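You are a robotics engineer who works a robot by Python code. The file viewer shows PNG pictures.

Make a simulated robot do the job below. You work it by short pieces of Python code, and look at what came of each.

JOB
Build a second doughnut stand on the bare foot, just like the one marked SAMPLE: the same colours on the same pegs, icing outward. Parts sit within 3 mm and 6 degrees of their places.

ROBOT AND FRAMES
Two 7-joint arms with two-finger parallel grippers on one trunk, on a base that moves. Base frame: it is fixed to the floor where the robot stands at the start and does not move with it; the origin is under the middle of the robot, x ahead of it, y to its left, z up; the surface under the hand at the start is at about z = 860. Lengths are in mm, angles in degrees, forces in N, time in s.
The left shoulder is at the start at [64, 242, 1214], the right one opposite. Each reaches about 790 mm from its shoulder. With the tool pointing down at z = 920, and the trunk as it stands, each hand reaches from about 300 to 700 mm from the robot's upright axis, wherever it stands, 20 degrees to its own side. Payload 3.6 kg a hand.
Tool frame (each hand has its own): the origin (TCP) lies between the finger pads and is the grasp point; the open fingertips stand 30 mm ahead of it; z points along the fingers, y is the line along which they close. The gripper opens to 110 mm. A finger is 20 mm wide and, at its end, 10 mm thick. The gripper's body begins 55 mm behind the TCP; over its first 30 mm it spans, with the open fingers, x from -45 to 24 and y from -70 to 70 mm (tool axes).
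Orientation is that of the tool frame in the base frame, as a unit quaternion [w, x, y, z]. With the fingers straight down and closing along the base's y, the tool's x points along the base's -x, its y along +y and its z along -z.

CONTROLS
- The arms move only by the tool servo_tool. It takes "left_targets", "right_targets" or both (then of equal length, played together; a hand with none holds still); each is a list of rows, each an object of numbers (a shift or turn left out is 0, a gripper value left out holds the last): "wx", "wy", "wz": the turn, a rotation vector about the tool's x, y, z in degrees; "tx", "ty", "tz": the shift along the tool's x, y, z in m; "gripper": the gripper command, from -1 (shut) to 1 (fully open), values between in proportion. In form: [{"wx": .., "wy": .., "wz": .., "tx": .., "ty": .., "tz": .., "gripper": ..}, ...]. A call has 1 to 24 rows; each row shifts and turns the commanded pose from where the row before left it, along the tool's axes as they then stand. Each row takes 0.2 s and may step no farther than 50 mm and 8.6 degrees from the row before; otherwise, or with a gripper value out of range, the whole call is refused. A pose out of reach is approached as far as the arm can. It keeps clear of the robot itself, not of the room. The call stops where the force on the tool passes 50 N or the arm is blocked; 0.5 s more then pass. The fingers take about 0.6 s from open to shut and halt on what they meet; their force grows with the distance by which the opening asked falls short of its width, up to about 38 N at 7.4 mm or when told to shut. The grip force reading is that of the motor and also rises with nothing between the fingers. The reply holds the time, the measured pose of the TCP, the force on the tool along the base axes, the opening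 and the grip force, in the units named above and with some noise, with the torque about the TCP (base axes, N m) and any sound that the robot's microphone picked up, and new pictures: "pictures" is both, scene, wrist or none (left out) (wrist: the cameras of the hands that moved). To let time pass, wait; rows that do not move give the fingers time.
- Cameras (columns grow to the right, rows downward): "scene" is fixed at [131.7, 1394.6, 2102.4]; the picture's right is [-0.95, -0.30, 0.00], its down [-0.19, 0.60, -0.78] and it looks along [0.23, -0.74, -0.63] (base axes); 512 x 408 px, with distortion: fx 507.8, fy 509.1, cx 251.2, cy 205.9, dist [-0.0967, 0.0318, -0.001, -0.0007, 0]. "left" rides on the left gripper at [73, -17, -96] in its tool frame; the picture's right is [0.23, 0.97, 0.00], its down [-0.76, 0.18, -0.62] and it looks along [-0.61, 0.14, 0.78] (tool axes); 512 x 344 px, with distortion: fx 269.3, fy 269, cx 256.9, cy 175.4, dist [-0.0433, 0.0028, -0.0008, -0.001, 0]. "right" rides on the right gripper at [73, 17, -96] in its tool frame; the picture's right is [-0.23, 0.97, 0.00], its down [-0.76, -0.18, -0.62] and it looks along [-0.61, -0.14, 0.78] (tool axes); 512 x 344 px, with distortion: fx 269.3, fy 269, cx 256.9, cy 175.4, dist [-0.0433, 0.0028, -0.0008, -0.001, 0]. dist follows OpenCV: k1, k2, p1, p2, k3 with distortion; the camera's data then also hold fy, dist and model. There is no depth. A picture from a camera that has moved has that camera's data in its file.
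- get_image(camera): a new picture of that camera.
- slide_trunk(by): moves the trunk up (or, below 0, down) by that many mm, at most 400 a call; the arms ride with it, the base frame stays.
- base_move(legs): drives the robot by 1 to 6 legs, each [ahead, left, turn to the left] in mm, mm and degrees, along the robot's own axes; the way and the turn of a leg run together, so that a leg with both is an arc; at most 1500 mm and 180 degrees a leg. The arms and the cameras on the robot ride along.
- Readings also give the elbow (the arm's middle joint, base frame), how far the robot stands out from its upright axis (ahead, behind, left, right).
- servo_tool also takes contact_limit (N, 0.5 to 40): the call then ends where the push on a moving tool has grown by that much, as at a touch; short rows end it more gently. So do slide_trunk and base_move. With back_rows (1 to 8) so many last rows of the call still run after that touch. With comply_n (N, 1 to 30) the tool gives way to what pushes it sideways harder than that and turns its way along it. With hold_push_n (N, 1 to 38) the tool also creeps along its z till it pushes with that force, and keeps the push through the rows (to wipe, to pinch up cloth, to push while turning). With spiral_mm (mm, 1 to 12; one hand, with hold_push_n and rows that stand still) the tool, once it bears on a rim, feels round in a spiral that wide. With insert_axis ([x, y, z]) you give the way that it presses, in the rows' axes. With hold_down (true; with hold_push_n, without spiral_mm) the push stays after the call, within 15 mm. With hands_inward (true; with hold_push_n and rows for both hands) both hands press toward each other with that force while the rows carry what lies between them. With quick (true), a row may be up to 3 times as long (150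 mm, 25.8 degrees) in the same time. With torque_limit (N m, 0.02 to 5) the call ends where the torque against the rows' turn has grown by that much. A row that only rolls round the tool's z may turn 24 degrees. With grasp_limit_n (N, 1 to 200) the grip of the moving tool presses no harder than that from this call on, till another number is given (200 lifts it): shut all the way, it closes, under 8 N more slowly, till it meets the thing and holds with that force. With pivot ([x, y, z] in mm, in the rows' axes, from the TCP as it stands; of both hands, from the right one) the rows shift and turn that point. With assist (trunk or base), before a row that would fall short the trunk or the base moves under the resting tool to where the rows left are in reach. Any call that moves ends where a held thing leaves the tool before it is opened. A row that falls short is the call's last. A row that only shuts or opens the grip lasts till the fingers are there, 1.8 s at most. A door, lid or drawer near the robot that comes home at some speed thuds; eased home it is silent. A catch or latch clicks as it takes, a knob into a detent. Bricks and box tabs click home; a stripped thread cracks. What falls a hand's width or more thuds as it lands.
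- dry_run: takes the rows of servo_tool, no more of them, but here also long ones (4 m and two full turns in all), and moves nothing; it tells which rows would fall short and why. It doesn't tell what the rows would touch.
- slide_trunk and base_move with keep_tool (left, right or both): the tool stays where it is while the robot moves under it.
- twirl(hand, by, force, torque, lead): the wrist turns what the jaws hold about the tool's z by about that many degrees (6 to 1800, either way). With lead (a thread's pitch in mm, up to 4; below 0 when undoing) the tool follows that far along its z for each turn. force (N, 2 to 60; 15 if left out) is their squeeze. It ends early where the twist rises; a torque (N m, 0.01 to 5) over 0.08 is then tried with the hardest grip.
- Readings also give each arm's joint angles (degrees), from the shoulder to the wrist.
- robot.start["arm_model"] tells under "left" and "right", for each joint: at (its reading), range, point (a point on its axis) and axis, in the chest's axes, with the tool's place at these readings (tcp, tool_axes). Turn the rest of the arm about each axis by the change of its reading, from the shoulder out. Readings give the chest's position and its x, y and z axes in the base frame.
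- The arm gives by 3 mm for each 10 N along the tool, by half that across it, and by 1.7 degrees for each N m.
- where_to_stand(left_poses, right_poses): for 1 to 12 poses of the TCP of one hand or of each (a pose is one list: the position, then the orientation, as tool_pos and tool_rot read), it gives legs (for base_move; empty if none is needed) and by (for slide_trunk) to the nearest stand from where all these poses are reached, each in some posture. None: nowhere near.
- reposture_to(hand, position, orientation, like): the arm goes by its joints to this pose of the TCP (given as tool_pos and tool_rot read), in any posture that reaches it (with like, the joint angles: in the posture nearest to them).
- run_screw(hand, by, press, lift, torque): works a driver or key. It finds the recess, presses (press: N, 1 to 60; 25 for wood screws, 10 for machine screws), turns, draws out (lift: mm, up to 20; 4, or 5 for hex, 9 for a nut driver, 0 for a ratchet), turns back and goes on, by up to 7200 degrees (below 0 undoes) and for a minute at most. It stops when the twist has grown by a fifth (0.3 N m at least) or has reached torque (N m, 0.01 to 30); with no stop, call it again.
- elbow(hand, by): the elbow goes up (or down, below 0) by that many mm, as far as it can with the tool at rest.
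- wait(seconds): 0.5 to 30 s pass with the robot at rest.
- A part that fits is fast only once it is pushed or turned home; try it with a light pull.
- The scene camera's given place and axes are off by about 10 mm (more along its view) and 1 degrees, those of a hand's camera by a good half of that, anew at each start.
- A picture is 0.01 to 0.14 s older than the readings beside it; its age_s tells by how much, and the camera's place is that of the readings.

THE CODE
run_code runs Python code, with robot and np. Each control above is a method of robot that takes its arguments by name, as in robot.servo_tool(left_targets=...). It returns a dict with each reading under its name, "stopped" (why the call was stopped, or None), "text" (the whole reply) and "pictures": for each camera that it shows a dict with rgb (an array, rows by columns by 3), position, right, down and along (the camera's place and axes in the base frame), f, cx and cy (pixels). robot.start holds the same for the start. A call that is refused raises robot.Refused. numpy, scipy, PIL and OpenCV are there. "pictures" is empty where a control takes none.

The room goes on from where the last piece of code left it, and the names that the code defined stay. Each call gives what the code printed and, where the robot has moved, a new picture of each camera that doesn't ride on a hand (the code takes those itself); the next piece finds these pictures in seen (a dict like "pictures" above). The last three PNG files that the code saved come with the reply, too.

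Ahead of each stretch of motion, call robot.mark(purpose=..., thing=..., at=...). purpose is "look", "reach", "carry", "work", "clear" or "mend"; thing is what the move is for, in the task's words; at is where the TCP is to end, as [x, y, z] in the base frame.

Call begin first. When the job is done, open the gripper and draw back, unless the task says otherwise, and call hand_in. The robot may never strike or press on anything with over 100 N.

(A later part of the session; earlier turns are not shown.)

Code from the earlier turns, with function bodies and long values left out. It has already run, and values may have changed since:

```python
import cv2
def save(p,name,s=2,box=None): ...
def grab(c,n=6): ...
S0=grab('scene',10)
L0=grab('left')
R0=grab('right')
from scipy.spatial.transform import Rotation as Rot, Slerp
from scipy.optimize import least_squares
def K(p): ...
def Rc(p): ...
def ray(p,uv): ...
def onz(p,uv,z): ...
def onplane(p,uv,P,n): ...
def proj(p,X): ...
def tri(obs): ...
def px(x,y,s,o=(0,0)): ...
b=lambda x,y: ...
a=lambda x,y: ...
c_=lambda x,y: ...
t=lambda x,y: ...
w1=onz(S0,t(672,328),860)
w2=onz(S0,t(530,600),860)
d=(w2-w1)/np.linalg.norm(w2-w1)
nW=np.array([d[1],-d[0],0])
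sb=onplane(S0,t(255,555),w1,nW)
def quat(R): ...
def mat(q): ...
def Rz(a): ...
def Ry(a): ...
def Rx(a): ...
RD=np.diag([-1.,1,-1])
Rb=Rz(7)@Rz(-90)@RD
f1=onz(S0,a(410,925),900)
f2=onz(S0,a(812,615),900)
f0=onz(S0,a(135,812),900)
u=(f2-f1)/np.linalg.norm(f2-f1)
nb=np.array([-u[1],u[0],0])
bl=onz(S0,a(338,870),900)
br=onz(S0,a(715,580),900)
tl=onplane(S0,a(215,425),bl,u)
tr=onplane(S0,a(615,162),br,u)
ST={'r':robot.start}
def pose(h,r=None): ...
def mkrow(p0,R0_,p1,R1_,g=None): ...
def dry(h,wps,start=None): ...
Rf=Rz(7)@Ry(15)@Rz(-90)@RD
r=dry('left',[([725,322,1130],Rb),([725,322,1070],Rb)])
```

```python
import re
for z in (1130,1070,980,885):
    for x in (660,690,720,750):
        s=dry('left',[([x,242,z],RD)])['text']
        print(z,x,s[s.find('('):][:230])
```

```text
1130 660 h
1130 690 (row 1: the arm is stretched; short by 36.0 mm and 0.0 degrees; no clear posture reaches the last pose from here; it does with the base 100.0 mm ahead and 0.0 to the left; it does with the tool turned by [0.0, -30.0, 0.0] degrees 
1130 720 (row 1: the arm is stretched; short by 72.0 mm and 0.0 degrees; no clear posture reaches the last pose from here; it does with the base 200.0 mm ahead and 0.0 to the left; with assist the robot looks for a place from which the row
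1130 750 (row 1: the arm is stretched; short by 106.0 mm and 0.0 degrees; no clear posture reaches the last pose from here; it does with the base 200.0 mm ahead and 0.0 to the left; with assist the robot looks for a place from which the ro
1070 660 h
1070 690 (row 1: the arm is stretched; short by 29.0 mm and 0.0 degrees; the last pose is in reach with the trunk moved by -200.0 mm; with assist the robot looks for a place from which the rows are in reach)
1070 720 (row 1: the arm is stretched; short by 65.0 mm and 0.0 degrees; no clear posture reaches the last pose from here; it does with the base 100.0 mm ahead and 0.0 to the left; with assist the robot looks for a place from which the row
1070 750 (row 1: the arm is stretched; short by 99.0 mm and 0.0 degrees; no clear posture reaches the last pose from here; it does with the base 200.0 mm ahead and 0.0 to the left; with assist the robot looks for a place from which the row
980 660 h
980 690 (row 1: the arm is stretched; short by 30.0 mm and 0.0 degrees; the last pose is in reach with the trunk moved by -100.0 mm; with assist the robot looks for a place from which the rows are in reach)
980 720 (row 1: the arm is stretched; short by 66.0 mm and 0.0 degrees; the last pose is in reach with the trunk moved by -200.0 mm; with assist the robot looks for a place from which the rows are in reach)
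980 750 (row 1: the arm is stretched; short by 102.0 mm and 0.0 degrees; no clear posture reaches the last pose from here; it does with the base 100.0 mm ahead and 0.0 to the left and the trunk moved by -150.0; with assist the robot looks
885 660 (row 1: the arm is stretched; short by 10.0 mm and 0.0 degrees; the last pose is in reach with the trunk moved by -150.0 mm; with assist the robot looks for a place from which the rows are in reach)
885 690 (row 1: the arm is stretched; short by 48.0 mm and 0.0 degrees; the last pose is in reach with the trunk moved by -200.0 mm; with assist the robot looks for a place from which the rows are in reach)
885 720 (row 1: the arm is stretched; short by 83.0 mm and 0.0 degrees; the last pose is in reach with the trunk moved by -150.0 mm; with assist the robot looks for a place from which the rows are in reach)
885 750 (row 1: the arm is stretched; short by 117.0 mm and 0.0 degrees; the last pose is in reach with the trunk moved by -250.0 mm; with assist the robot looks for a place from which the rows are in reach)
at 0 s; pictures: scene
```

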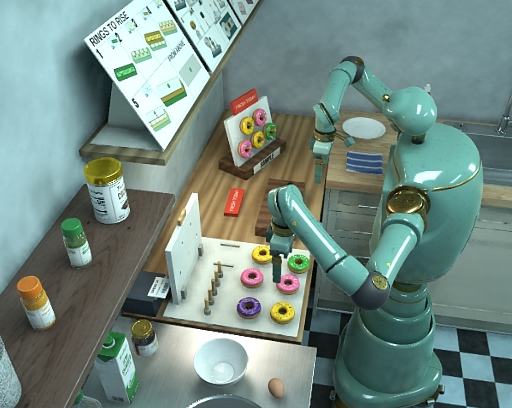

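```python
def adj(p,d):
    q=dict(p); R=Rc(p); U,_,Vt=np.linalg.svd(R); R=U@Vt
    q['position']=np.array(p['position'],float)+R@np.array(d[:3]); R=R@Rot.from_rotvec(np.radians(d[3:6])).as_matrix()
    q['right'],q['down'],q['along']=R.T; return q
OBS=[]
def ob(name,*lst):
    for cam,p,uv in lst: OBS.append((name,cam,p,np.array(uv,float)))
l9=lambda x,y:px(x,y,9,(100,150)); r8=lambda x,y:px(x,y,8,(250,50)); r12=lambda x,y:px(x,y,12,(200,175))
for i,(s_,l_) in enumerate(zip([(553,657),(529,726),(504,800),(478,874),(451,952)],[(341,380),(569,402),(797,423),(1023,441),(1245,461)])):
    ob('peg%d'%i,('s',S0,b(*s_)),('l',L0,l9(*l_)))
ob('peg1',('r',R0,t(1477,478)))
ob('dp1',('s',S0,b(817,765)),('r',R0,t(1392,288)))
ob('dv',('s',S0,b(793,1005)),('l',L0,t(678,352)))
ob('dy2',('s',S0,b(1062,1047)),('l',L0,t(689,115)))
ob('dy1',('s',S0,b(902,580)),('l',L0,t(166,302)))
ob('dg',('s',S0,c_(712,770)),('r',R0,t(1190,55)))
ob('dp2',('s',S0,c_(624,938)),('l',L0,t(387,83)),('r',R0,t(1432,25)))
ob('sg1',('s',S0,b(706,268)),('r',R0,r12(992,260)));ob('sg2',('s',S0,b(593,260)),('r',R0,r12(1091,458)));ob('sg3',('s',S0,b(757,72)),('r',R0,r12(165,505)))
ob('fBL',('s',S0,c_(361,492)),('r',R0,r8(571,878)));ob('fBR',('s',S0,c_(474,113)),('r',R0,t(500,610)));ob('fFR',('s',S0,c_(762,143)),('r',R0,t(357,430)))
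ob('matBL',('s',S0,b(105,1087)),('l',L0,l9(1393,688)));ob('bdBL',('s',S0,b(230,997)),('l',L0,l9(1186,574)))
ob('rail',('s',S0,b(718,525)),('r',R0,r8(910,843)))
ZP={'matBL':(862,1.5),'bdBL':(862,1.5),'rail':(867,2),'sg1':(880,2),'sg3':(880,2),'fBL':(900,4),'fBR':(900,4)}
CAL={'s':np.zeros(6),'l':np.zeros(6),'r':np.zeros(6)}
def BA(verbose=True):
    names=[n for n in dict.fromkeys(o[0] for o in OBS) if sum(o[0]==n for o in OBS)>1]
    O=[o for o in OBS if o[0] in names]
    X0=[tri([(adj(o[2],CAL[o[1]]),o[3]) for o in O if o[0]==n])[0] for n in names]
    def f(x):
        C={'s':x[:6],'l':x[6:12],'r':x[12:18]}; X=dict(zip(names,x[18:].reshape(-1,3))); res=[]; cache={}
        for n,cam,p,uv in O:
            if id(p) not in cache: cache[id(p)]=adj(p,C[cam])
            res+=list((proj(cache[id(p)],X[n])-uv)/0.4)
        res+=list(C['s']/[8,8,15,.8,.8,.8])+list(C['l']/[4,4,6,.45,.45,.45])+list(C['r']/[4,4,6,.45,.45,.45])
        for n,(z,s) in ZP.items():
            if n in X: res.append((X[n][2]-z)/s)
        return np.array(res)
    s=least_squares(f,np.concatenate([CAL['s'],CAL['l'],CAL['r'],np.ravel(X0)]),loss='soft_l1',f_scale=2)
    x=s.x; CAL.update(s=x[:6],l=x[6:12],r=x[12:18]); X=dict(zip(names,x[18:].reshape(-1,3)))
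    sd=np.sqrt(np.diag(np.linalg.inv(s.jac.T@s.jac)))
    if verbose:
        with np.printoptions(precision=2):
            for i,k in enumerate('slr'): print(k,CAL[k],'+-',sd[6*i:6*i+6])
        rr=f(x)[:2*len(O)].reshape(-1,2)*0.4
        for i,n in enumerate(names): print(n,X[n],sd[18+3*i:21+3*i],[o[1]+'%.1f'%np.linalg.norm(e) for o,e in zip(O,rr) if o[0]==n])
    return X
X=BA()
Sc=adj(S0,CAL['s'])
for z in (1065,1075,1085): print([onz(Sc,b(*q),z) for q in [(170,570),(122,566),(382,105),(338,101)]])
print('base front',[onz(Sc,t(1000,1090),z) for z in (150,250)],[onz(Sc,t(1020,1000),z) for z in (150,250)],'rear',onz(Sc,t(1325,1120),200))
Rr=adj(R0,CAL['r']);print('handle',onz(Rr,t(745,35),800),onz(Rr,t(400,185),800),'edge',onz(Rr,t(960,0),860),onz(Rr,t(240,295),860))
w1=onz(Sc,t(672,328),860); w2=onz(Sc,t(530,600),860); print('wall',w1,w2)
d=(w2-w1)/np.linalg.norm(w2-w1); nW=np.array([d[1],-d[0],0])
sb=onplane(Sc,t(240,470),w1,nW); print('shelf back bottom',sb,'front',onz(Sc,t(497,495),sb[2]))
sb=onplane(Sc,t(255,555),w1,nW); print('shelf2 back',sb,'front',onz(Sc,t(522,583),sb[2]))
print('steel table front',onz(Sc,t(948,1045),830),onz(Sc,t(948,1045),860))
```

```text
s [-5.55  0.    1.4   0.58 -0.63 -0.17] +- [ 7.51  6.62 11.39  0.22  0.28  0.34]
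l [ 0.38 -3.01 -0.11  0.23 -0.11 -0.24] +- [3.38 3.48 3.25 0.36 0.37 0.32]
r [ 0.05  1.71 -1.09 -0.53  0.05  0.17] +- [3.52 3.47 3.66 0.39 0.34 0.25]
peg0 [611.1 299.2 926.1] [5.1 3.8 2.3] ['s0.0', 'l0.0']
peg1 [605.8 339.3 926.9] [4.8 3.7 1.7] ['s0.1', 'l0.1', 'r0.1']
peg2 [601.7 379.1 926.2] [5.  3.7 2.1] ['s0.3', 'l0.1']
peg3 [596.9 418.9 926. ] [4.9 3.7 2.1] ['s0.1', 'l0.1']
peg4 [592.5 458.6 925.7] [4.9 3.8 2. ] ['s0.3', 'l0.1']
dp1 [500.4 291.  890.1] [4.5 3.6 1.9] ['s0.1', 'r0.0']
dv [469.4 414.6 888.7] [4.6 3.6 2.7] ['s0.2', 'l0.1']
dy2 [365.5 401.8 887.5] [4.3 3.5 3.3] ['s0.0', 'l0.0']
dy1 [498.8 175.  888.2] [5.1 5.1 4.5] ['s0.3', 'l0.1']
dg [370.3 180.5 891.3] [4.2 3.4 2.5] ['s0.3', 'r0.1']
dp2 [380.3 283.  888.7] [4.2 3.4 2.2] ['s0.1', 'l0.0', 'r0.1']
sg1 [653.8 -13.8 878.3] [5.5 4.4 1.6] ['s0.3', 'r0.1']
sg2 [708.9  -5.3 875.2] [5.8 4.5 2.2] ['s0.0', 'r0.0']
sg3 [ 679.7 -168.9  878.3] [6.  5.5 1.8] ['s0.3', 'r0.2']
fBL [561.2  66.8 901.9] [4.8 3.8 1.9] ['s0.1', 'r0.0']
fBR [ 597.2 -234.1  901.1] [5.8 6.1 2.7] ['s0.1', 'r0.1']
fFR [ 450.  -246.8  906. ] [5.3 7.2 5.1] ['s0.2', 'r0.1']
matBL [718.6 514.3 861.5] [5.7 4.5 1.3] ['s0.1', 'l0.1']
bdBL [690.3 459.5 862.8] [5.5 4.2 1.3] ['s0.3', 'l0.2']
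rail [593.7 147.5 869.6] [5.  3.8 1.6] ['s0.3', 'r0.1']
[array([ 706.7,  429.7, 1065. ]), array([ 724.7,  433.3, 1065. ]), array([ 742.5,  140.9, 1065. ]), array([ 761.5,  144. , 1065. ])]
[array([ 701.2,  439. , 1075. ]), array([ 719. ,  442.6, 1075. ]), array([ 736.6,  153. , 1075. ]), array([ 755.4,  156. , 1075. ])]
[array([ 695.7,  448.4, 1085. ]), array([ 713.3,  451.9, 1085. ]), array([ 730.8,  165.1, 1085. ]), array([ 749.4,  168.1, 1085. ])]
base front [array([206.7,  23. , 150. ]), array([203.2,  93.3, 250. ])] [array([ 208.9, -150.7,  150. ]), array([205.2, -71.5, 250. ])] rear [-256.4  -27.5  200. ]
handle [333.7  -4.8 800. ] [ 359.4 -212.8  800. ] edge [334.3  93.  860. ] [ 379.5 -296.9  860. ]
wall [1013.4 -818.3  860. ] [925.2 -39.2 860. ]
shelf back bottom [ 859.7  539.2 1435.1] front [ 641.8  509.7 1435.1]
shelf2 back [ 858.8  547.9 1355.9] front [ 626.2  515.1 1355.9]
steel table front [242.7 464.4 830. ] [240.2 486.4 860. ]
at 0 s; pictures: none, as the robot has not moved
```

```python
# board in clips: holes
yaw=6.8; nB=Rz(yaw)@[1,0,0]; uB=Rz(yaw)@[0,1,0]; P=X['bdBL']
for nm,q in dict(TL=(170,570),TR=(382,105),h_ul=(259,501),h_ur=(324,353),h_ll=(243,741),h_lm=(312,583),h_lr=(371,439)).items():
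    w=onplane(Sc,b(*q),P,nB); print(nm,round((w-P)@uB,1),round(w[2]-862,1))
for q in [(243,365),(243,335),(288,232),(290,262)]:
    w=onplane(Sc,b(*q),P+4*nB,nB); print('tab',round((w-P)@uB,1),round(w[2]-862,1))
f1=onz(Sc,a(410,925),901);f2=onz(Sc,a(812,615),901);f0=onz(Sc,a(135,812),901)
u=(f2-f1)/np.linalg.norm(f2-f1); nb=np.array([-u[1],u[0],0]); print(f0,f1,f2)
for q,off in (((338,870),10),((215,425),10),((188,412),10),((715,580),290),((615,162),290)):
    w=onplane(Sc,a(*q),f1+off*u,u); print(np.array([(w-f1)@u,(w-f1)@nb,w[2]]))
AM=robot.start['arm_model']
CH0=np.array(robot.start['chest position']); CR0=np.array(robot.start['chest axes']).T
def fk(h,q):
    m=AM[h]; R=np.eye(3); T=np.zeros(3); pts=[];axs=[]
    for i in range(7):
        a_=np.array(m['axis'][i]);a_/=np.linalg.norm(a_);p_=np.array(m['point'][i])
        pts.append(R@p_+T);axs.append(R@a_)
        Ri=cv2.Rodrigues(a_*np.radians(q[i]-m['at'][i]))[0]
        T=T+R@(p_-Ri@p_);R=R@Ri
    return R@np.array(m['tcp'])+T,R@np.array(m['tool_axes']).T,np.array(pts),np.array(axs)
def jac(h,q):
    p,R,pts,axs=fk(h,q); return p,R,np.vstack([np.cross(axs,p-pts).T/300,axs.T]),pts
def ik(h,p,R,q0,it=60,null=0.15):
    rg=np.array(AM[h]['range']);mid=rg.mean(1);hw=(rg[:,1]-rg[:,0])/2;q=np.array(q0,float)
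    for k in range(it):
        pc,Rc_,J,pts=jac(h,q)
        e=np.concatenate([(p-pc)/300,cv2.Rodrigues(R@Rc_.T)[0].ravel()])
        Ji=J.T@np.linalg.inv(J@J.T+1e-3*np.eye(6)); dq=Ji@e
        if k<it-8: dq+=(np.eye(7)-Ji@J)@(-null*((q-mid)/hw)**5*3)
        m=np.abs(dq).max(); dq*=min(1,0.4/max(m,1e-9)); q=np.clip(q+np.degrees(dq),rg[:,0],rg[:,1])
    return q,np.linalg.norm(e),np.min(np.minimum(q-rg[:,0],rg[:,1]-q)),pts
def chest(base): return np.array([base[0],base[1],0])+Rz(base[2])@CH0,Rz(base[2])@CR0
def ikw(h,p,R,base,q0=None,**k):
    C,CR=chest(base); q,e,m,pts=ik(h,CR.T@(np.array(p,float)-C),CR.T@R,AM[h]['at'] if q0 is None else q0,**k)
    return q,e,m,(CR@pts.T).T+C
print(fk('left',AM['left']['at'])[1].round(2)*100)
RB=Rz(7)@Ry(15)   # board axes: x into the board, y left, z up along it
slot=np.array([492,-95,901.])
def bp(x,y,z): return slot+RB@np.array([x-9,y,z-30.])
for base in [(45,0,-20),(45,20,-15),(20,0,-25),(0,0,-30),(0,0,-20)]:
    print('BASE',base)
    Rp=Rz(7)@RD; Ri=Rz(7)@Ry(-75)@RD
    for nm,p,R in [('bpick',[716,322,1145],Rb),('bplace',bp(9,0,230),Rf),('sign',bp(9,0,320),Rf),('peg4',[592,459,930],Rp),('dg',[370,180,895],Rp),('insLL',bp(-55,90,90),Ri),('insLR',bp(-55,-90,90),Ri),('insUL',bp(-55,45,170),Ri)]:
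        q,e,m,pts=ikw('left',p,R,base); print(' ',nm,q.round(),'err %.3f m %.0f'%(e,m),'elbow',pts[3].round(),'wrist',pts[5].round())
```

```text
TL -2.6 232.2
TR -281.7 235.1
h_ul -95.5 182.3
h_ur -183.7 183.3
h_ll -48.5 98.1
h_lm -141.7 95.6
h_lr -229.3 97.5
tab -106.1 241.6
tab -109.7 253.4
tab -168.7 256.6
tab -167.4 242.7
[ 841.5 -294.9  901. ] [ 702.1 -250.   901. ] [ 606.5 -539.3  901. ]
[ 10.   45.2 905.1]
[  10.   102.7 1097.7]
[  10.   116.6 1099.1]
[290.   43.5 911.2]
[ 290.   101.9 1102.1]
[[-99.  -0.  12.]
 [ -0. 100.   0.]
 [-12.   0. -99.]]
BASE (45, 0, -20)
  bpick [ 112.   59.  -90.   57.  138. -132.  -16.] err 0.000 m 26 elbow [ 442.  382. 1262.] wrist [ 716.  322. 1335.]
  bplace [ 103.   22.  -87.   79.  150. -120.   37.] err 0.000 m 14 elbow [ 499.  189. 1245.] wrist [ 592.  -83. 1278.]
  sign [ 113.   18.  -89.   66.  164. -133.   38.] err 0.037 m 0 elbow [ 487.  171. 1300.] wrist [ 615.  -80. 1365.]
  peg4 [ 43.  91. -55.  84. 118. -85.  44.] err 0.000 m 46 elbow [ 318.  491. 1208.] wrist [ 592.  459. 1120.]
  dg [ 40.  77. -67. 144.  86. -99. 128.] err 0.097 m 0 elbow [ 348.  464. 1138.] wrist [ 385.  184. 1075.]
  insLL [  -4.    2.  -50.  129.  -45. -100.   86.] err 0.000 m 15 elbow [147. 206. 903.] wrist [ 253.  -34. 1025.]
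  insLR [ 116.  -23. -140.   93.  109. -116.  172.] err 0.461 m 0 elbow [ 396.  -18. 1280.] wrist [ 349. -189. 1051.]
  insUL [ 147.  -23. -141.  129.  104.  -93.  172.] err 0.481 m 0 elbow [ 326.    8. 1412.] wrist [ 307.  -69. 1134.]
BASE (45, 20, -15)
  bpick [ 109.   48.  -86.   51.  137. -132.  -16.] err 0.000 m 27 elbow [ 442.  383. 1263.] wrist [ 716.  322. 1335.]
  bplace [ 101.   10.  -84.   66.  150. -125.   35.] err 0.000 m 14 elbow [ 476.  179. 1238.] wrist [ 592.  -83. 1278.]
  sign [ 111.    4.  -84.   50.  164. -140.   38.] err 0.023 m 0 elbow [ 461.  154. 1292.] wrist [ 615.  -80. 1365.]
  peg4 [ 48.  79. -50.  84. 113. -98.  53.] err 0.000 m 51 elbow [ 312.  513. 1167.] wrist [ 592.  459. 1120.]
  dg [  59.   65.  -83.  143.   91. -104.  133.] err 0.000 m 1 elbow [ 360.  467. 1119.] wrist [ 370.  180. 1085.]
  insLL [ 127.  -23. -145.  126.  103. -108.  172.] err 0.722 m 0 elbow [ 381.   39. 1331.] wrist [ 302.  -19. 1059.]
  insLR [ 101.  -23. -130.   82.  101. -134.  172.] err 0.420 m 0 elbow [ 402.   28. 1215.] wrist [ 338. -188. 1033.]
  insUL [ 144.  -23. -137.  122.  105.  -99.  172.] err 0.400 m 0 elbow [ 334.   48. 1400.] wrist [ 312.  -67. 1135.]
BASE (20, 0, -25)
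  bpick [ 112.   63.  -88.   52.  136. -134.  -19.] err 0.000 m 28 elbow [ 440.  362. 1258.] wrist [ 716.  322. 1335.]
  bplace [ 103.   29.  -88.   79.  151. -121.   36.] err 0.000 m 13 elbow [ 492.  187. 1246.] wrist [ 592.  -83. 1278.]
  sign [ 114.   25.  -91.   66.  164. -133.   37.] err 0.046 m 0 elbow [ 480.  168. 1301.] wrist [ 615.  -80. 1365.]
  peg4 [ 49.  95. -65.  79. 121. -81.  39.] err 0.000 m 43 elbow [ 321.  472. 1221.] wrist [ 592.  459. 1120.]
  dg [ 33.  84. -61. 144.  84. -91. 124.] err 0.070 m 0 elbow [ 344.  456. 1169.] wrist [ 381.  184. 1079.]
  insLL [  -4.    3.  -43.  131.  -43. -100.   86.] err 0.000 m 13 elbow [145. 205. 903.] wrist [ 253.  -34. 1025.]
  insLR [ 118.  -23. -146.   95.  108. -110.  172.] err 0.411 m 0 elbow [ 368.  -46. 1289.] wrist [ 329. -197. 1045.]
  insUL [ 146.  -23. -147.  131.  102.  -91.  172.] err 0.531 m 0 elbow [ 309.  -18. 1406.] wrist [ 297.  -72. 1122.]
BASE (0, 0, -30)
  bpick [ 112.   67.  -87.   48.  134. -136.  -21.] err 0.000 m 28 elbow [ 439.  344. 1255.] wrist [ 716.  322. 1335.]
  bplace [ 104.   37.  -89.   81.  151. -121.   35.] err 0.000 m 13 elbow [ 488.  185. 1246.] wrist [ 592.  -83. 1278.]
  sign [ 116.   32.  -94.   68.  164. -133.   36.] err 0.054 m 0 elbow [ 477.  166. 1302.] wrist [ 615.  -80. 1365.]
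  peg4 [ 58.  98. -77.  75. 125. -78.  34.] err 0.000 m 39 elbow [ 324.  454. 1230.] wrist [ 592.  459. 1120.]
  dg [ 29.  93. -61. 144.  81. -80. 120.] err 0.056 m 0 elbow [ 347.  440. 1210.] wrist [ 378.  183. 1081.]
  insLL [ -5.   4. -37. 133. -42. -99.  86.] err 0.000 m 11 elbow [143. 205. 903.] wrist [ 253.  -34. 1025.]
  insLR [ 119.  -23. -147.   97.  108. -105.  172.] err 0.366 m 0 elbow [ 341.  -75. 1297.] wrist [ 295. -212. 1046.]
  insUL [ 143.  -23. -147.  134.  100.  -93.  172.] err 0.646 m 0 elbow [ 292.  -47. 1398.] wrist [ 262.  -82. 1113.]
BASE (0, 0, -20)
  bpick [ 105.   42.  -67.   26.  118. -138.  -30.] err 0.000 m 24 elbow [ 437.  302. 1259.] wrist [ 716.  322. 1335.]
  bplace [ 101.   18.  -85.   65.  151. -127.   31.] err 0.000 m 13 elbow [ 453.  168. 1240.] wrist [ 592.  -83. 1278.]
  sign [ 111.   12.  -86.   48.  164. -143.   34.] err 0.048 m 0 elbow [ 438.  137. 1291.] wrist [ 615.  -80. 1365.]
  peg4 [ 44.  79. -44.  70. 114. -98.  45.] err 0.000 m 50 elbow [ 306.  469. 1165.] wrist [ 592.  459. 1120.]
  dg [ 48.  76. -69. 140.  92. -98. 121.] err 0.000 m 4 elbow [ 314.  458. 1142.] wrist [ 370.  180. 1085.]
  insLL [  3.   3. -45. 126. -38. -99.  85.] err 0.000 m 18 elbow [139. 202. 900.] wrist [ 253.  -34. 1025.]
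  insLR [ 107.  -23. -137.   87.  100. -124.  172.] err 0.339 m 0 elbow [ 357.  -21. 1237.] wrist [ 288. -209. 1027.]
  insUL [ 140.  -23. -146.  124.   99.  -98.  172.] err 0.513 m 0 elbow [ 305.    1. 1386.] wrist [ 285.  -75. 1107.]
at 0 s; pictures: none, as the robot has not moved
```

```python
def chest(base):
    dz=base[3] if len(base)>3 else 0
    return np.array([base[0],base[1],dz])+Rz(base[2])@(CH0+[-0.35*dz,0,0]),Rz(base[2])@Ry(-0.04*dz)@CR0
def Rpick(al,yw=-90): return Rz(7+yw)@RD@Ry(-al)
def Rins(al,rho=0): return RB@Rx(rho)@Ry(-90)@Rz(-90)@RD@Ry(-al)
print((Rins(30)*100).round(),(Rpick(30,0)*100).round())
for base in [(45,0,-20,0),(0,0,-20,0),(-50,0,-25,0),(20,0,-30,80)]:
  for al in (0,25):
    print('BASE',base,al)
    Rp=Rpick(al); Ri=Rins(al)
    for nm,p,R in [('peg4',[592,459,930],Rp),('peg0',[611,299,930],Rp),('dg',[370,180,895],Rp),('dp2',[380,283,895],Rp),('insLL',bp(-75,90,97),Ri),('insLR',bp(-75,-90,97),Ri),('insUL',bp(-75,45,183),Ri)]:
        q,e,m,pts=ikw('left',p,R,base,q0=[60,40,-80,110,100,-90,60]); print(' ',nm,q.round(),'err %.3f m %.0f'%(e,m),'elbow',pts[3].round(),'wrist',pts[5].round())
```

```text
[[ 37.  26.  89.]
 [ 92.   3. -39.]
 [-13.  97. -22.]] [[-86. -12.  50.]
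 [-11.  99.   6.]
 [-50.   0. -87.]]
BASE (45, 0, -20, 0) 0
  peg4 [ 49.  91. -61.  84. 117. -86. -45.] err 0.000 m 47 elbow [ 318.  491. 1207.] wrist [ 592.  459. 1120.]
  peg0 [ 62.  76. -65.  96. 111. -98. -14.] err 0.000 m 48 elbow [ 372.  455. 1167.] wrist [ 611.  299. 1120.]
  dg [ 45.  77. -72. 144.  86. -98.  38.] err 0.097 m 0 elbow [ 352.  464. 1143.] wrist [ 385.  184. 1075.]
  dp2 [ 29. 102. -64. 144.  78. -66.   9.] err 0.000 m 0 elbow [ 291.  499. 1256.] wrist [ 380.  283. 1085.]
  insLL [ 116.  -23. -142.  131.  123. -140.  151.] err 0.049 m 0 elbow [ 396.  -17. 1285.] wrist [ 243.  -36. 1039.]
  insLR [ 103.  -23. -128.   91.  115. -150.  120.] err 0.098 m 0 elbow [ 400.  -24. 1224.] wrist [ 279. -210. 1039.]
  insUL [ 134.  -18. -131.  130.  118. -129.  127.] err 0.000 m 5 elbow [ 377.   11. 1371.] wrist [ 263.  -78. 1120.]
BASE (45, 0, -20, 0) 25
  peg4 [ 51.  91. -68.  69. 150. -81. -74.] err 0.000 m 14 elbow [ 316.  492. 1206.] wrist [ 582.  539. 1102.]
  peg0 [ 36.  82. -42.  91. 127. -76. -43.] err 0.000 m 37 elbow [ 338.  477. 1170.] wrist [ 601.  379. 1102.]
  dg [ 23.  96. -63. 144.  63. -41.   9.] err 0.063 m 0 elbow [ 305.  496. 1225.] wrist [ 367.  265. 1063.]
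  dp2 [ 24. 113. -74. 136.  99. -18. -47.] err 0.000 m 8 elbow [ 272.  493. 1306.] wrist [ 370.  363. 1067.]
  insLL [  5.  26. -60. 143. -27. -95.   3.] err 0.000 m 1 elbow [230. 314. 922.] wrist [ 243.   46. 1032.]
  insLR [  29.   -0.  -70.  110.  -17. -106.   12.] err 0.000 m 23 elbow [294. 136. 928.] wrist [ 265. -133. 1032.]
  insUL [ 128.   -7. -137.  144.   90. -140.  133.] err 0.013 m 0 elbow [ 426.   58. 1353.] wrist [ 272.    2. 1115.]
BASE (0, 0, -20, 0) 0
  peg4 [ 51.  80. -52.  70. 115. -96. -46.] err 0.000 m 49 elbow [ 307.  469. 1172.] wrist [ 592.  459. 1120.]
  peg0 [  66.   69.  -66.   84.  111. -101.  -19.] err 0.000 m 53 elbow [ 355.  429. 1154.] wrist [ 611.  299. 1120.]
  dg [ 51.  76. -72. 140.  91. -97.  31.] err 0.000 m 4 elbow [ 316.  458. 1146.] wrist [ 370.  180. 1085.]
  dp2 [ 34.  97. -62. 136.  88. -72.   3.] err 0.000 m 8 elbow [ 255.  498. 1233.] wrist [ 380.  283. 1085.]
  insLL [ 117.  -18. -145.  129.  111. -136.  141.] err 0.000 m 2 elbow [ 371.    5. 1289.] wrist [ 236.  -36. 1037.]
  insLR [ 100.  -20. -127.   89.  103. -144.  109.] err 0.000 m 3 elbow [ 368.  -12. 1212.] wrist [ 257. -215. 1037.]
  insUL [ 129.   -9. -134.  127.  109. -131.  120.] err 0.000 m 13 elbow [ 370.   46. 1358.] wrist [ 263.  -78. 1120.]
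BASE (0, 0, -20, 0) 25
  peg4 [  27.   67.   -2.   53.  124. -115.  -56.] err 0.000 m 40 elbow [ 306.  451. 1108.] wrist [ 582.  539. 1102.]
  peg0 [ 37.  69. -28.  78. 122. -94. -39.] err 0.000 m 42 elbow [ 320.  445. 1116.] wrist [ 601.  379. 1102.]
  dg [ 29.  93. -61. 139.  78. -45.  -1.] err 0.000 m 5 elbow [ 266.  494. 1209.] wrist [ 360.  260. 1067.]
  dp2 [ 35. 107. -74. 129. 109. -31. -47.] err 0.000 m 15 elbow [ 225.  502. 1276.] wrist [ 370.  363. 1067.]
  insLL [ 16.  32. -60. 140. -16. -98.   9.] err 0.000 m 4 elbow [245. 321. 941.] wrist [ 243.   46. 1032.]
  insLR [  38.    4.  -70.  107.   -8. -106.   17.] err 0.000 m 27 elbow [298. 143. 949.] wrist [ 265. -133. 1032.]
  insUL [  29.   18.  -54.  141.    3. -113.    1.] err 0.000 m 3 elbow [292. 233. 939.] wrist [ 270.    4. 1115.]
BASE (-50, 0, -25, 0) 0
  peg4 [  48.   76.  -43.   55.  113. -100.  -52.] err 0.000 m 51 elbow [ 306.  430. 1158.] wrist [ 592.  459. 1120.]
  peg0 [  64.   69.  -60.   72.  111. -103.  -26.] err 0.000 m 53 elbow [ 340.  396. 1150.] wrist [ 611.  299. 1120.]
  dg [ 47.  82. -67. 134.  93. -91.  22.] err 0.000 m 10 elbow [ 289.  446. 1166.] wrist [ 370.  180. 1085.]
  dp2 [ 35. 101. -63. 129.  93. -67.  -4.] err 0.000 m 15 elbow [ 239.  476. 1248.] wrist [ 380.  283. 1085.]
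  insLL [ 114.   -3. -147.  128.  104. -140.  137.] err 0.025 m 0 elbow [ 371.   33. 1283.] wrist [ 233.  -39. 1039.]
  insLR [  98.   -9. -125.   89.   95. -142.  103.] err 0.000 m 14 elbow [ 357.    0. 1203.] wrist [ 257. -215. 1037.]
  insUL [ 126.    3. -137.  126.  102. -133.  115.] err 0.000 m 10 elbow [ 367.   71. 1345.] wrist [ 263.  -78. 1120.]
BASE (-50, 0, -25, 0) 25
  peg4 [  48.   62.    0.   29.  108. -122.  -66.] err 0.000 m 27 elbow [ 332.  394. 1123.] wrist [ 582.  539. 1102.]
  peg0 [  36.   64.  -18.   65.  120. -103.  -41.] err 0.000 m 44 elbow [ 313.  404. 1102.] wrist [ 601.  379. 1102.]
  dg [ 29.  97. -61. 132.  88. -40. -11.] err 0.000 m 12 elbow [ 250.  473. 1230.] wrist [ 360.  260. 1067.]
  dp2 [ 48. 108. -84. 122. 118. -36. -54.] err 0.000 m 22 elbow [ 202.  488. 1266.] wrist [ 370.  363. 1067.]
  insLL [  23.   42.  -59.  138.   -7. -101.   20.] err 0.000 m 6 elbow [265. 329. 978.] wrist [ 243.   46. 1032.]
  insLR [  43.   12.  -67.  107.   -3. -104.   20.] err 0.000 m 35 elbow [298. 147. 967.] wrist [ 265. -133. 1032.]
  insUL [  41.   34.  -57.  139.   16. -117.   19.] err 0.000 m 5 elbow [326. 263. 998.] wrist [ 270.    4. 1115.]
BASE (20, 0, -30, 80) 0
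  peg4 [ 30.  90. -64.  69. 123. -65. -61.] err 0.000 m 41 elbow [ 349.  450. 1276.] wrist [ 592.  459. 1120.]
  peg0 [ 38.  79. -57.  84. 105. -80. -26.] err 0.000 m 59 elbow [ 375.  423. 1234.] wrist [ 611.  299. 1120.]
  dg [ 22.  80. -66. 134.  68. -78.  30.] err 0.000 m 10 elbow [ 355.  435. 1220.] wrist [ 370.  180. 1085.]
  dp2 [ 12.  98. -68. 130.  62. -49.  13.] err 0.000 m 14 elbow [ 336.  458. 1311.] wrist [ 380.  283. 1085.]
  insLL [  95.  -11. -147.  121.  116. -148.  157.] err 0.168 m 0 elbow [ 395.  -28. 1280.] wrist [ 215.  -57. 1055.]
  insLR [  84.  -13. -132.   83.  100. -147.  117.] err 0.000 m 10 elbow [ 379.  -33. 1226.] wrist [ 257. -215. 1037.]
  insUL [ 113.  -10. -146.  124.  112. -134.  136.] err 0.000 m 1 elbow [ 392.  -18. 1372.] wrist [ 263.  -78. 1120.]
BASE (20, 0, -30, 80) 25
  peg4 [  -2.   60.   28.   49.  114. -109.  -68.] err 0.000 m 47 elbow [ 319.  426. 1147.] wrist [ 582.  539. 1102.]
  peg0 [  2.  79. -20.  77. 128. -67. -57.] err 0.000 m 36 elbow [ 346.  443. 1222.] wrist [ 601.  379. 1102.]
  dg [  9.  92. -66. 131.  41. -26.  20.] err 0.000 m 13 elbow [ 340.  456. 1279.] wrist [ 360.  260. 1067.]
  dp2 [ -2. 104. -68. 121.  54.   3. -11.] err 0.000 m 23 elbow [ 341.  452. 1341.] wrist [ 370.  363. 1067.]
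  insLL [  3.  37. -59. 130. -29. -95.  26.] err 0.000 m 14 elbow [ 265.  334. 1032.] wrist [ 243.   46. 1032.]
  insLR [ 26.  10. -66. 101. -20. -99.  25.] err 0.000 m 33 elbow [ 297.  154. 1010.] wrist [ 265. -133. 1032.]
  insUL [  12.   28.  -52.  136.  -14. -102.   10.] err 0.000 m 8 elbow [ 285.  275. 1015.] wrist [ 270.    4. 1115.]
at 0 s; pictures: none, as the robot has not moved
```

```python
def show(r,hs=('left','right')):
    ST['r']=r
    print('t',r.get('time_s'),'stopped:',r['stopped'])
    for h in hs:
        print(' ',h,r[h+'_tool_pos'],r[h+'_tool_rot'],'F',r[h+'_wrist_force'],'T',r[h+'_ft_torque'],'w',r[h+'_gripper_width'],'gf',r[h+'_finger_force'],'q',np.round(r[h+'_joint angles']),'el',np.round(r[h+'_elbow']))
    known=set(robot.start.keys())
    ex={k:v for k,v in r.items() if k not in known}
    if ex: print('  extra',ex)
    return r
robot.mark(purpose='reach',thing='FRESH TODAY sign',at=[703,-141,894])
r=show(robot.base_move(legs=[[30,0,17]])); print(r['text'])
L1=grab('left');R1=grab('right');S1=grab('scene',10)
save(R1,'a.png',3);save(L1,'b.png',3);save(S1,'c.png',8,(210,165,330,285))
```

```text
t 1.7 stopped: None
  left [245.1, 531.3, 1149.2] [0.0, -0.152, 0.988, 0.0] F [0.5, -0.4, 0.4] T [0.01, 0.02, -0.02] w 110.4 gf 0.2 q [  79.   83.  -46.  113.  164. -154.   96.] el [ -14.  566. 1216.]
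  right [361.8, 113.5, 1173.8] [0.001, -0.152, 0.988, 0.0] F [-0.2, -1.0, 0.1] T [-0.01, 0.01, -0.02] w 110.1 gf 0.2 q [133.  13. -98. 107. 153. -98. 119.] el [ 417. -169. 1392.]
time_s: 1.7
left_tool_pos: [245.1, 531.3, 1149.2]
left_tool_rot: [0.0, -0.152, 0.988, 0.0]
left_wrist_force: [0.5, -0.4, 0.4]
left_ft_torque: [0.01, 0.02, -0.02]
left_gripper_width: 110.4
left_finger_force: 0.2
left_joint angles: [78.9, 82.7, -45.9, 113.1, 163.5, -153.5, 96.3]
left_elbow: [-13.7, 566.0, 1216.5]
right_tool_pos: [361.8, 113.5, 1173.8]
right_tool_rot: [0.001, -0.152, 0.988, 0.0]
right_wrist_force: [-0.2, -1.0, 0.1]
right_ft_torque: [-0.01, 0.01, -0.02]
right_gripper_width: 110.1
right_finger_force: 0.2
right_joint angles: [132.6, 12.7, -97.9, 106.8, 153.4, -97.7, 118.8]
right_elbow: [416.6, -169.1, 1392.5]
trunk travel left (down, up): [-329.0, 434.0]
robot x, y, heading: [30.2, 4.5, 17.6]
stands out: [414.0, 307.0, 616.0, 337.0]
chest position: [72.8, 16.9, 1215.4]
chest axes: [[0.947, 0.2969, -0.1229], [-0.2992, 0.9542, -0.0004], [0.1172, 0.0372, 0.9924]]
at 2 s; pictures: scene, a.png, b.png, c.png
```

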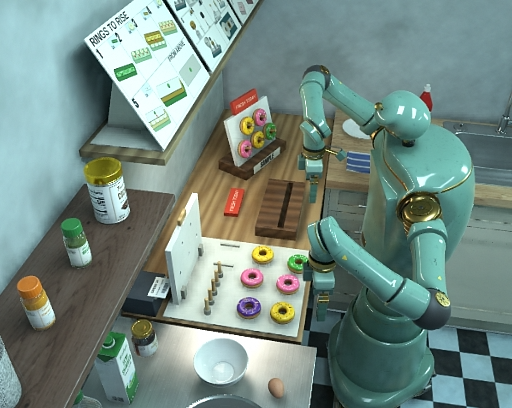

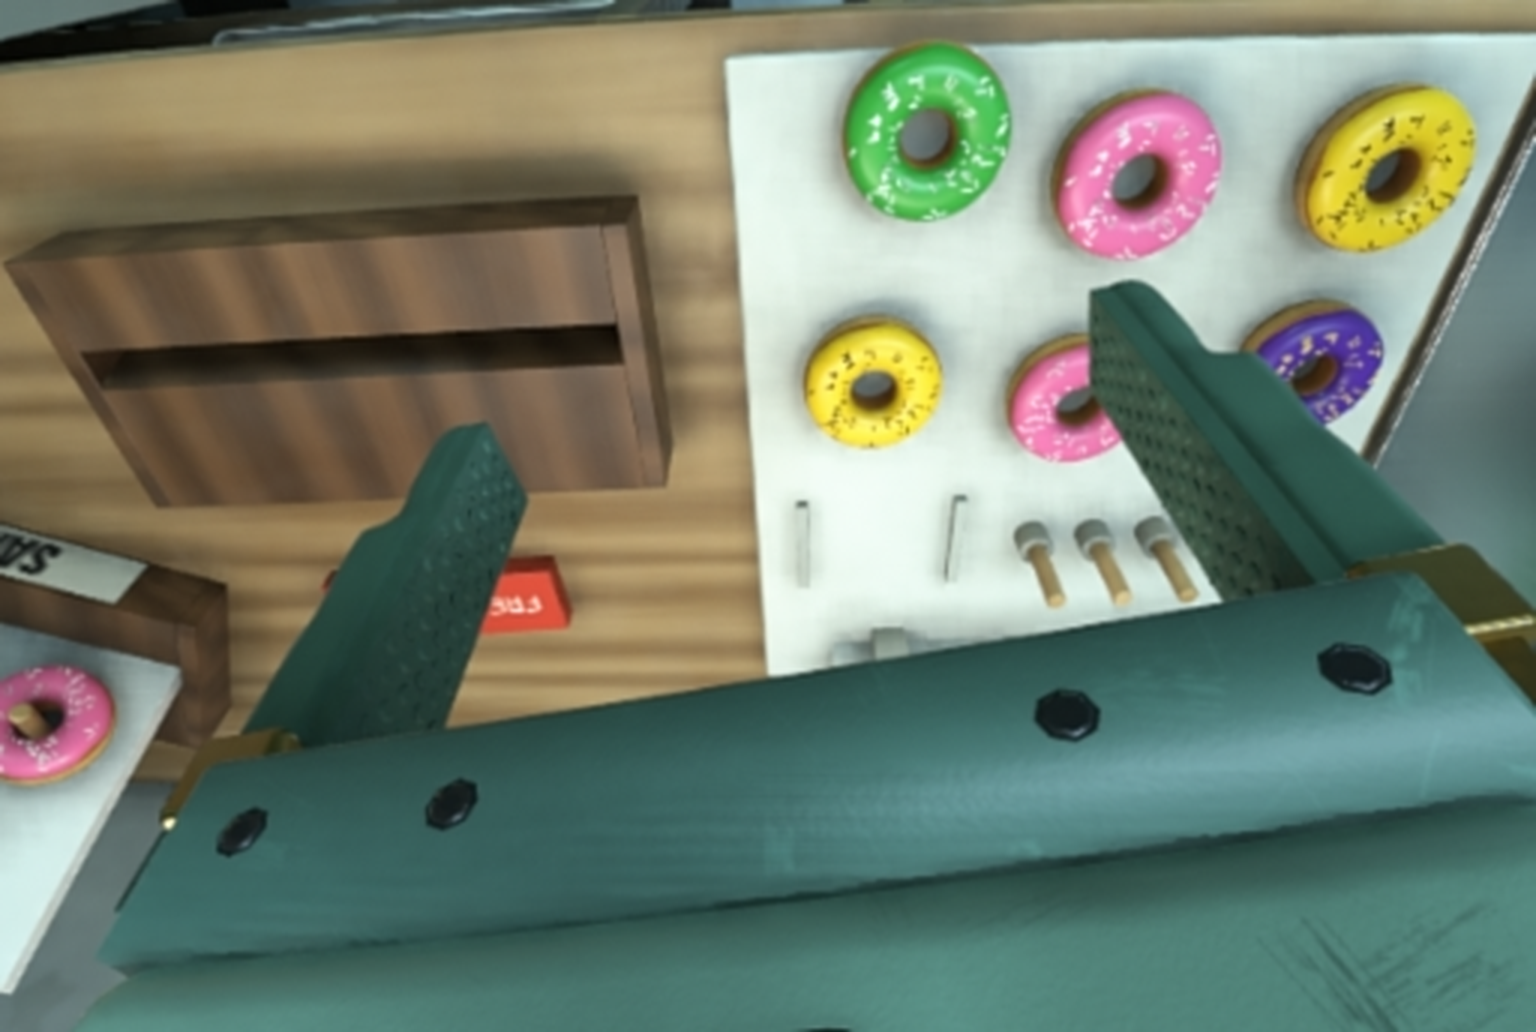

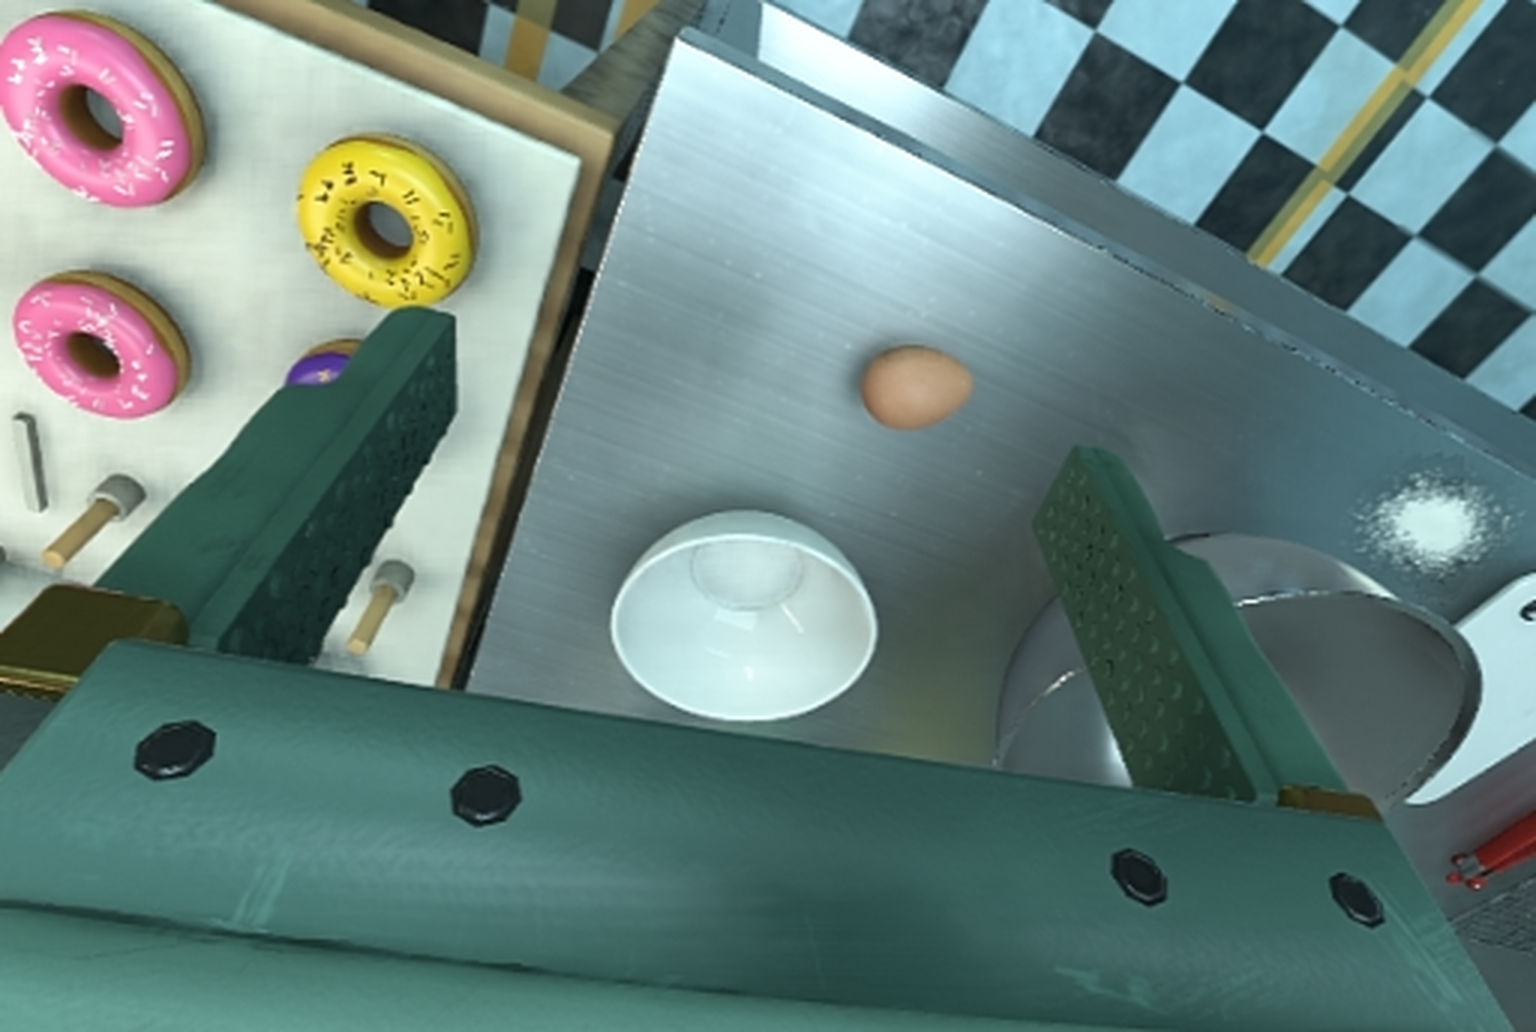

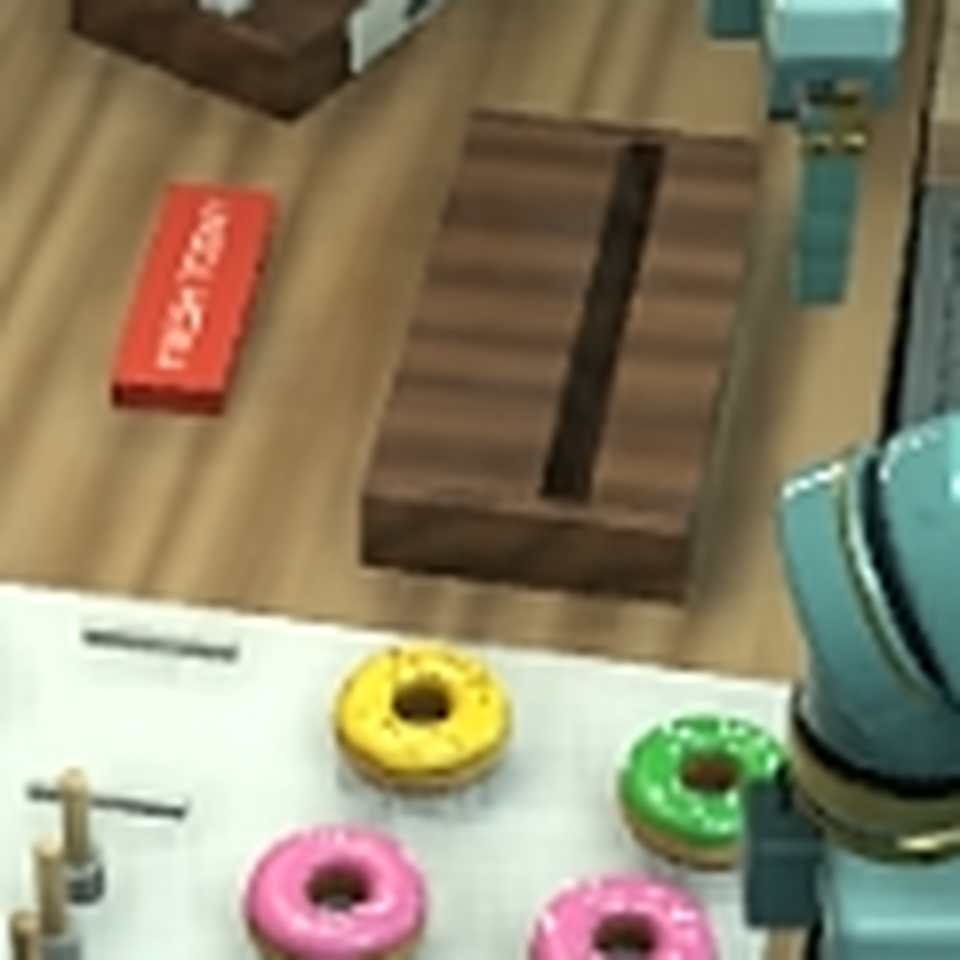

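```python
def gcmd(w): return w/55.-1
def dense(start,wps,blend=40):
    P=[np.array(start[0],float)]+[np.array(w[0],float) for w in wps]; Rs=[start[1]]+[w[1] for w in wps]
    L=[max(np.linalg.norm(P[i+1]-P[i]),5.6*np.degrees(Rot.from_matrix(Rs[i].T@Rs[i+1]).magnitude()),1e-3) for i in range(len(wps))]
    s=np.concatenate([[0],np.cumsum(L)]); sl=Slerp(s,Rot.from_matrix(np.array(Rs))); P=np.array(P)
    def lin(u):
        u=float(np.clip(u,0,s[-1])); return np.array([np.interp(u,s,P[:,k]) for k in range(3)]),sl(u).as_matrix()
    def mix(A,B,f): return A[0]*(1-f)+B[0]*f,A[1]@Rot.from_rotvec(f*Rot.from_matrix(A[1].T@B[1]).as_rotvec()).as_matrix()
    bl=blend if isinstance(blend,(list,tuple)) else [blend]*len(wps)
    def at(u):
        for i in range(1,len(s)-1):
            r_=min(bl[i-1],L[i-1]/2,L[i]/2)
            if abs(u-s[i])<r_:
                f=(u-s[i]+r_)/(2*r_); A,B,C=lin(s[i]-r_),lin(s[i]),lin(s[i]+r_)
                return mix(mix(A,B,f),mix(B,C,f),f)
        return lin(u)
    return at,s[-1]
def profile(n):
    w=np.ones(n)
    if n>=3: w[0]=w[-1]=0.45
    if n>=6: w[0]=w[-1]=0.35; w[1]=w[-2]=0.75
    return w
def nrows(L,step):
    n=1
    while L/profile(n).sum()>step: n+=1
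    return n
def plan(h,wps,step=42,blend=40,g=None,n=None,start=None,gspan=(0,1)):
    start=start or pose(h); at,L=dense(start,wps,blend); n=n or nrows(L,step); w=profile(n); us=np.cumsum(w)/w.sum()
    rows=[];prev=start;poses=[]; w0=min(ST['r'][h+'_gripper_width'],110)
    for u in us:
        cur=at(u*L); gg=None
        if g is not None and u>=gspan[0]: gg=gcmd(g)
        rows.append(mkrow(*prev,*cur,gg)); prev=cur; poses.append(cur)
    return rows,poses
def chk(h,wps,**k):
    rows,_=plan(h,wps,**k); print(len(rows),'rows:',robot.dry_run(**{h+'_targets':rows[:24]})['text'])
def go(h,wps,step=42,blend=40,g=None,n=None,gspan=(0,1),test=True,**kw):
    rows,_=plan(h,wps,step,blend,g,n,gspan=gspan)
    assert len(rows)<=24,len(rows)
    if test:
        d=robot.dry_run(**{h+'_targets':rows})['text']
        assert 'fall short' not in d,d
    return show(robot.servo_tool(**{h+'_targets':rows},**kw),(h,))
Rs_=Rz(9.5+90)@RD
chk('right',[([520,-70,1020],Rs_),([703,-141,970],Rs_),([703,-141,894],Rs_)])
r=go('right',[([520,-70,1020],Rs_)],pictures='wrist')
p=r['pictures']['right'];tp,tR=pose('right');print(tR.T@(p['position']-tp),(tR.T@Rc(p)).T*1000)
R2=grab('right');save(R2,'a.png',3)
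print(np.array([robot.get_image(camera='right')['pictures']['right']['position'] for i in range(5)]))
```

```text
20 rows: every row is in reach
t 5.2 stopped: None
  right [517.9, -69.8, 1018.8] [0.002, 0.763, -0.647, -0.001] F [0.4, 0.6, 0.0] T [-0.01, -0.02, -0.02] w 110.1 gf 0.1 q [  92.   49.  -84.  113.  126. -114.   19.] el [ 443. -348. 1196.]
  extra {"right joints allow a turn about the tool's z of": [180.0, -220.0]}
[ 71.3  16.8 -95.9] [[-228.4  973.6   -0.9]
 [-761.1 -179.1 -623.4]
 [-607.2 -141.8  781.8]]
[[ 513.4 -142.7 1114.8]
 [ 513.4 -142.7 1114.8]
 [ 513.4 -142.7 1114.8]
 [ 513.4 -142.7 1114.8]
 [ 513.4 -142.7 1114.8]]
at 5 s; pictures: scene, a.png
```

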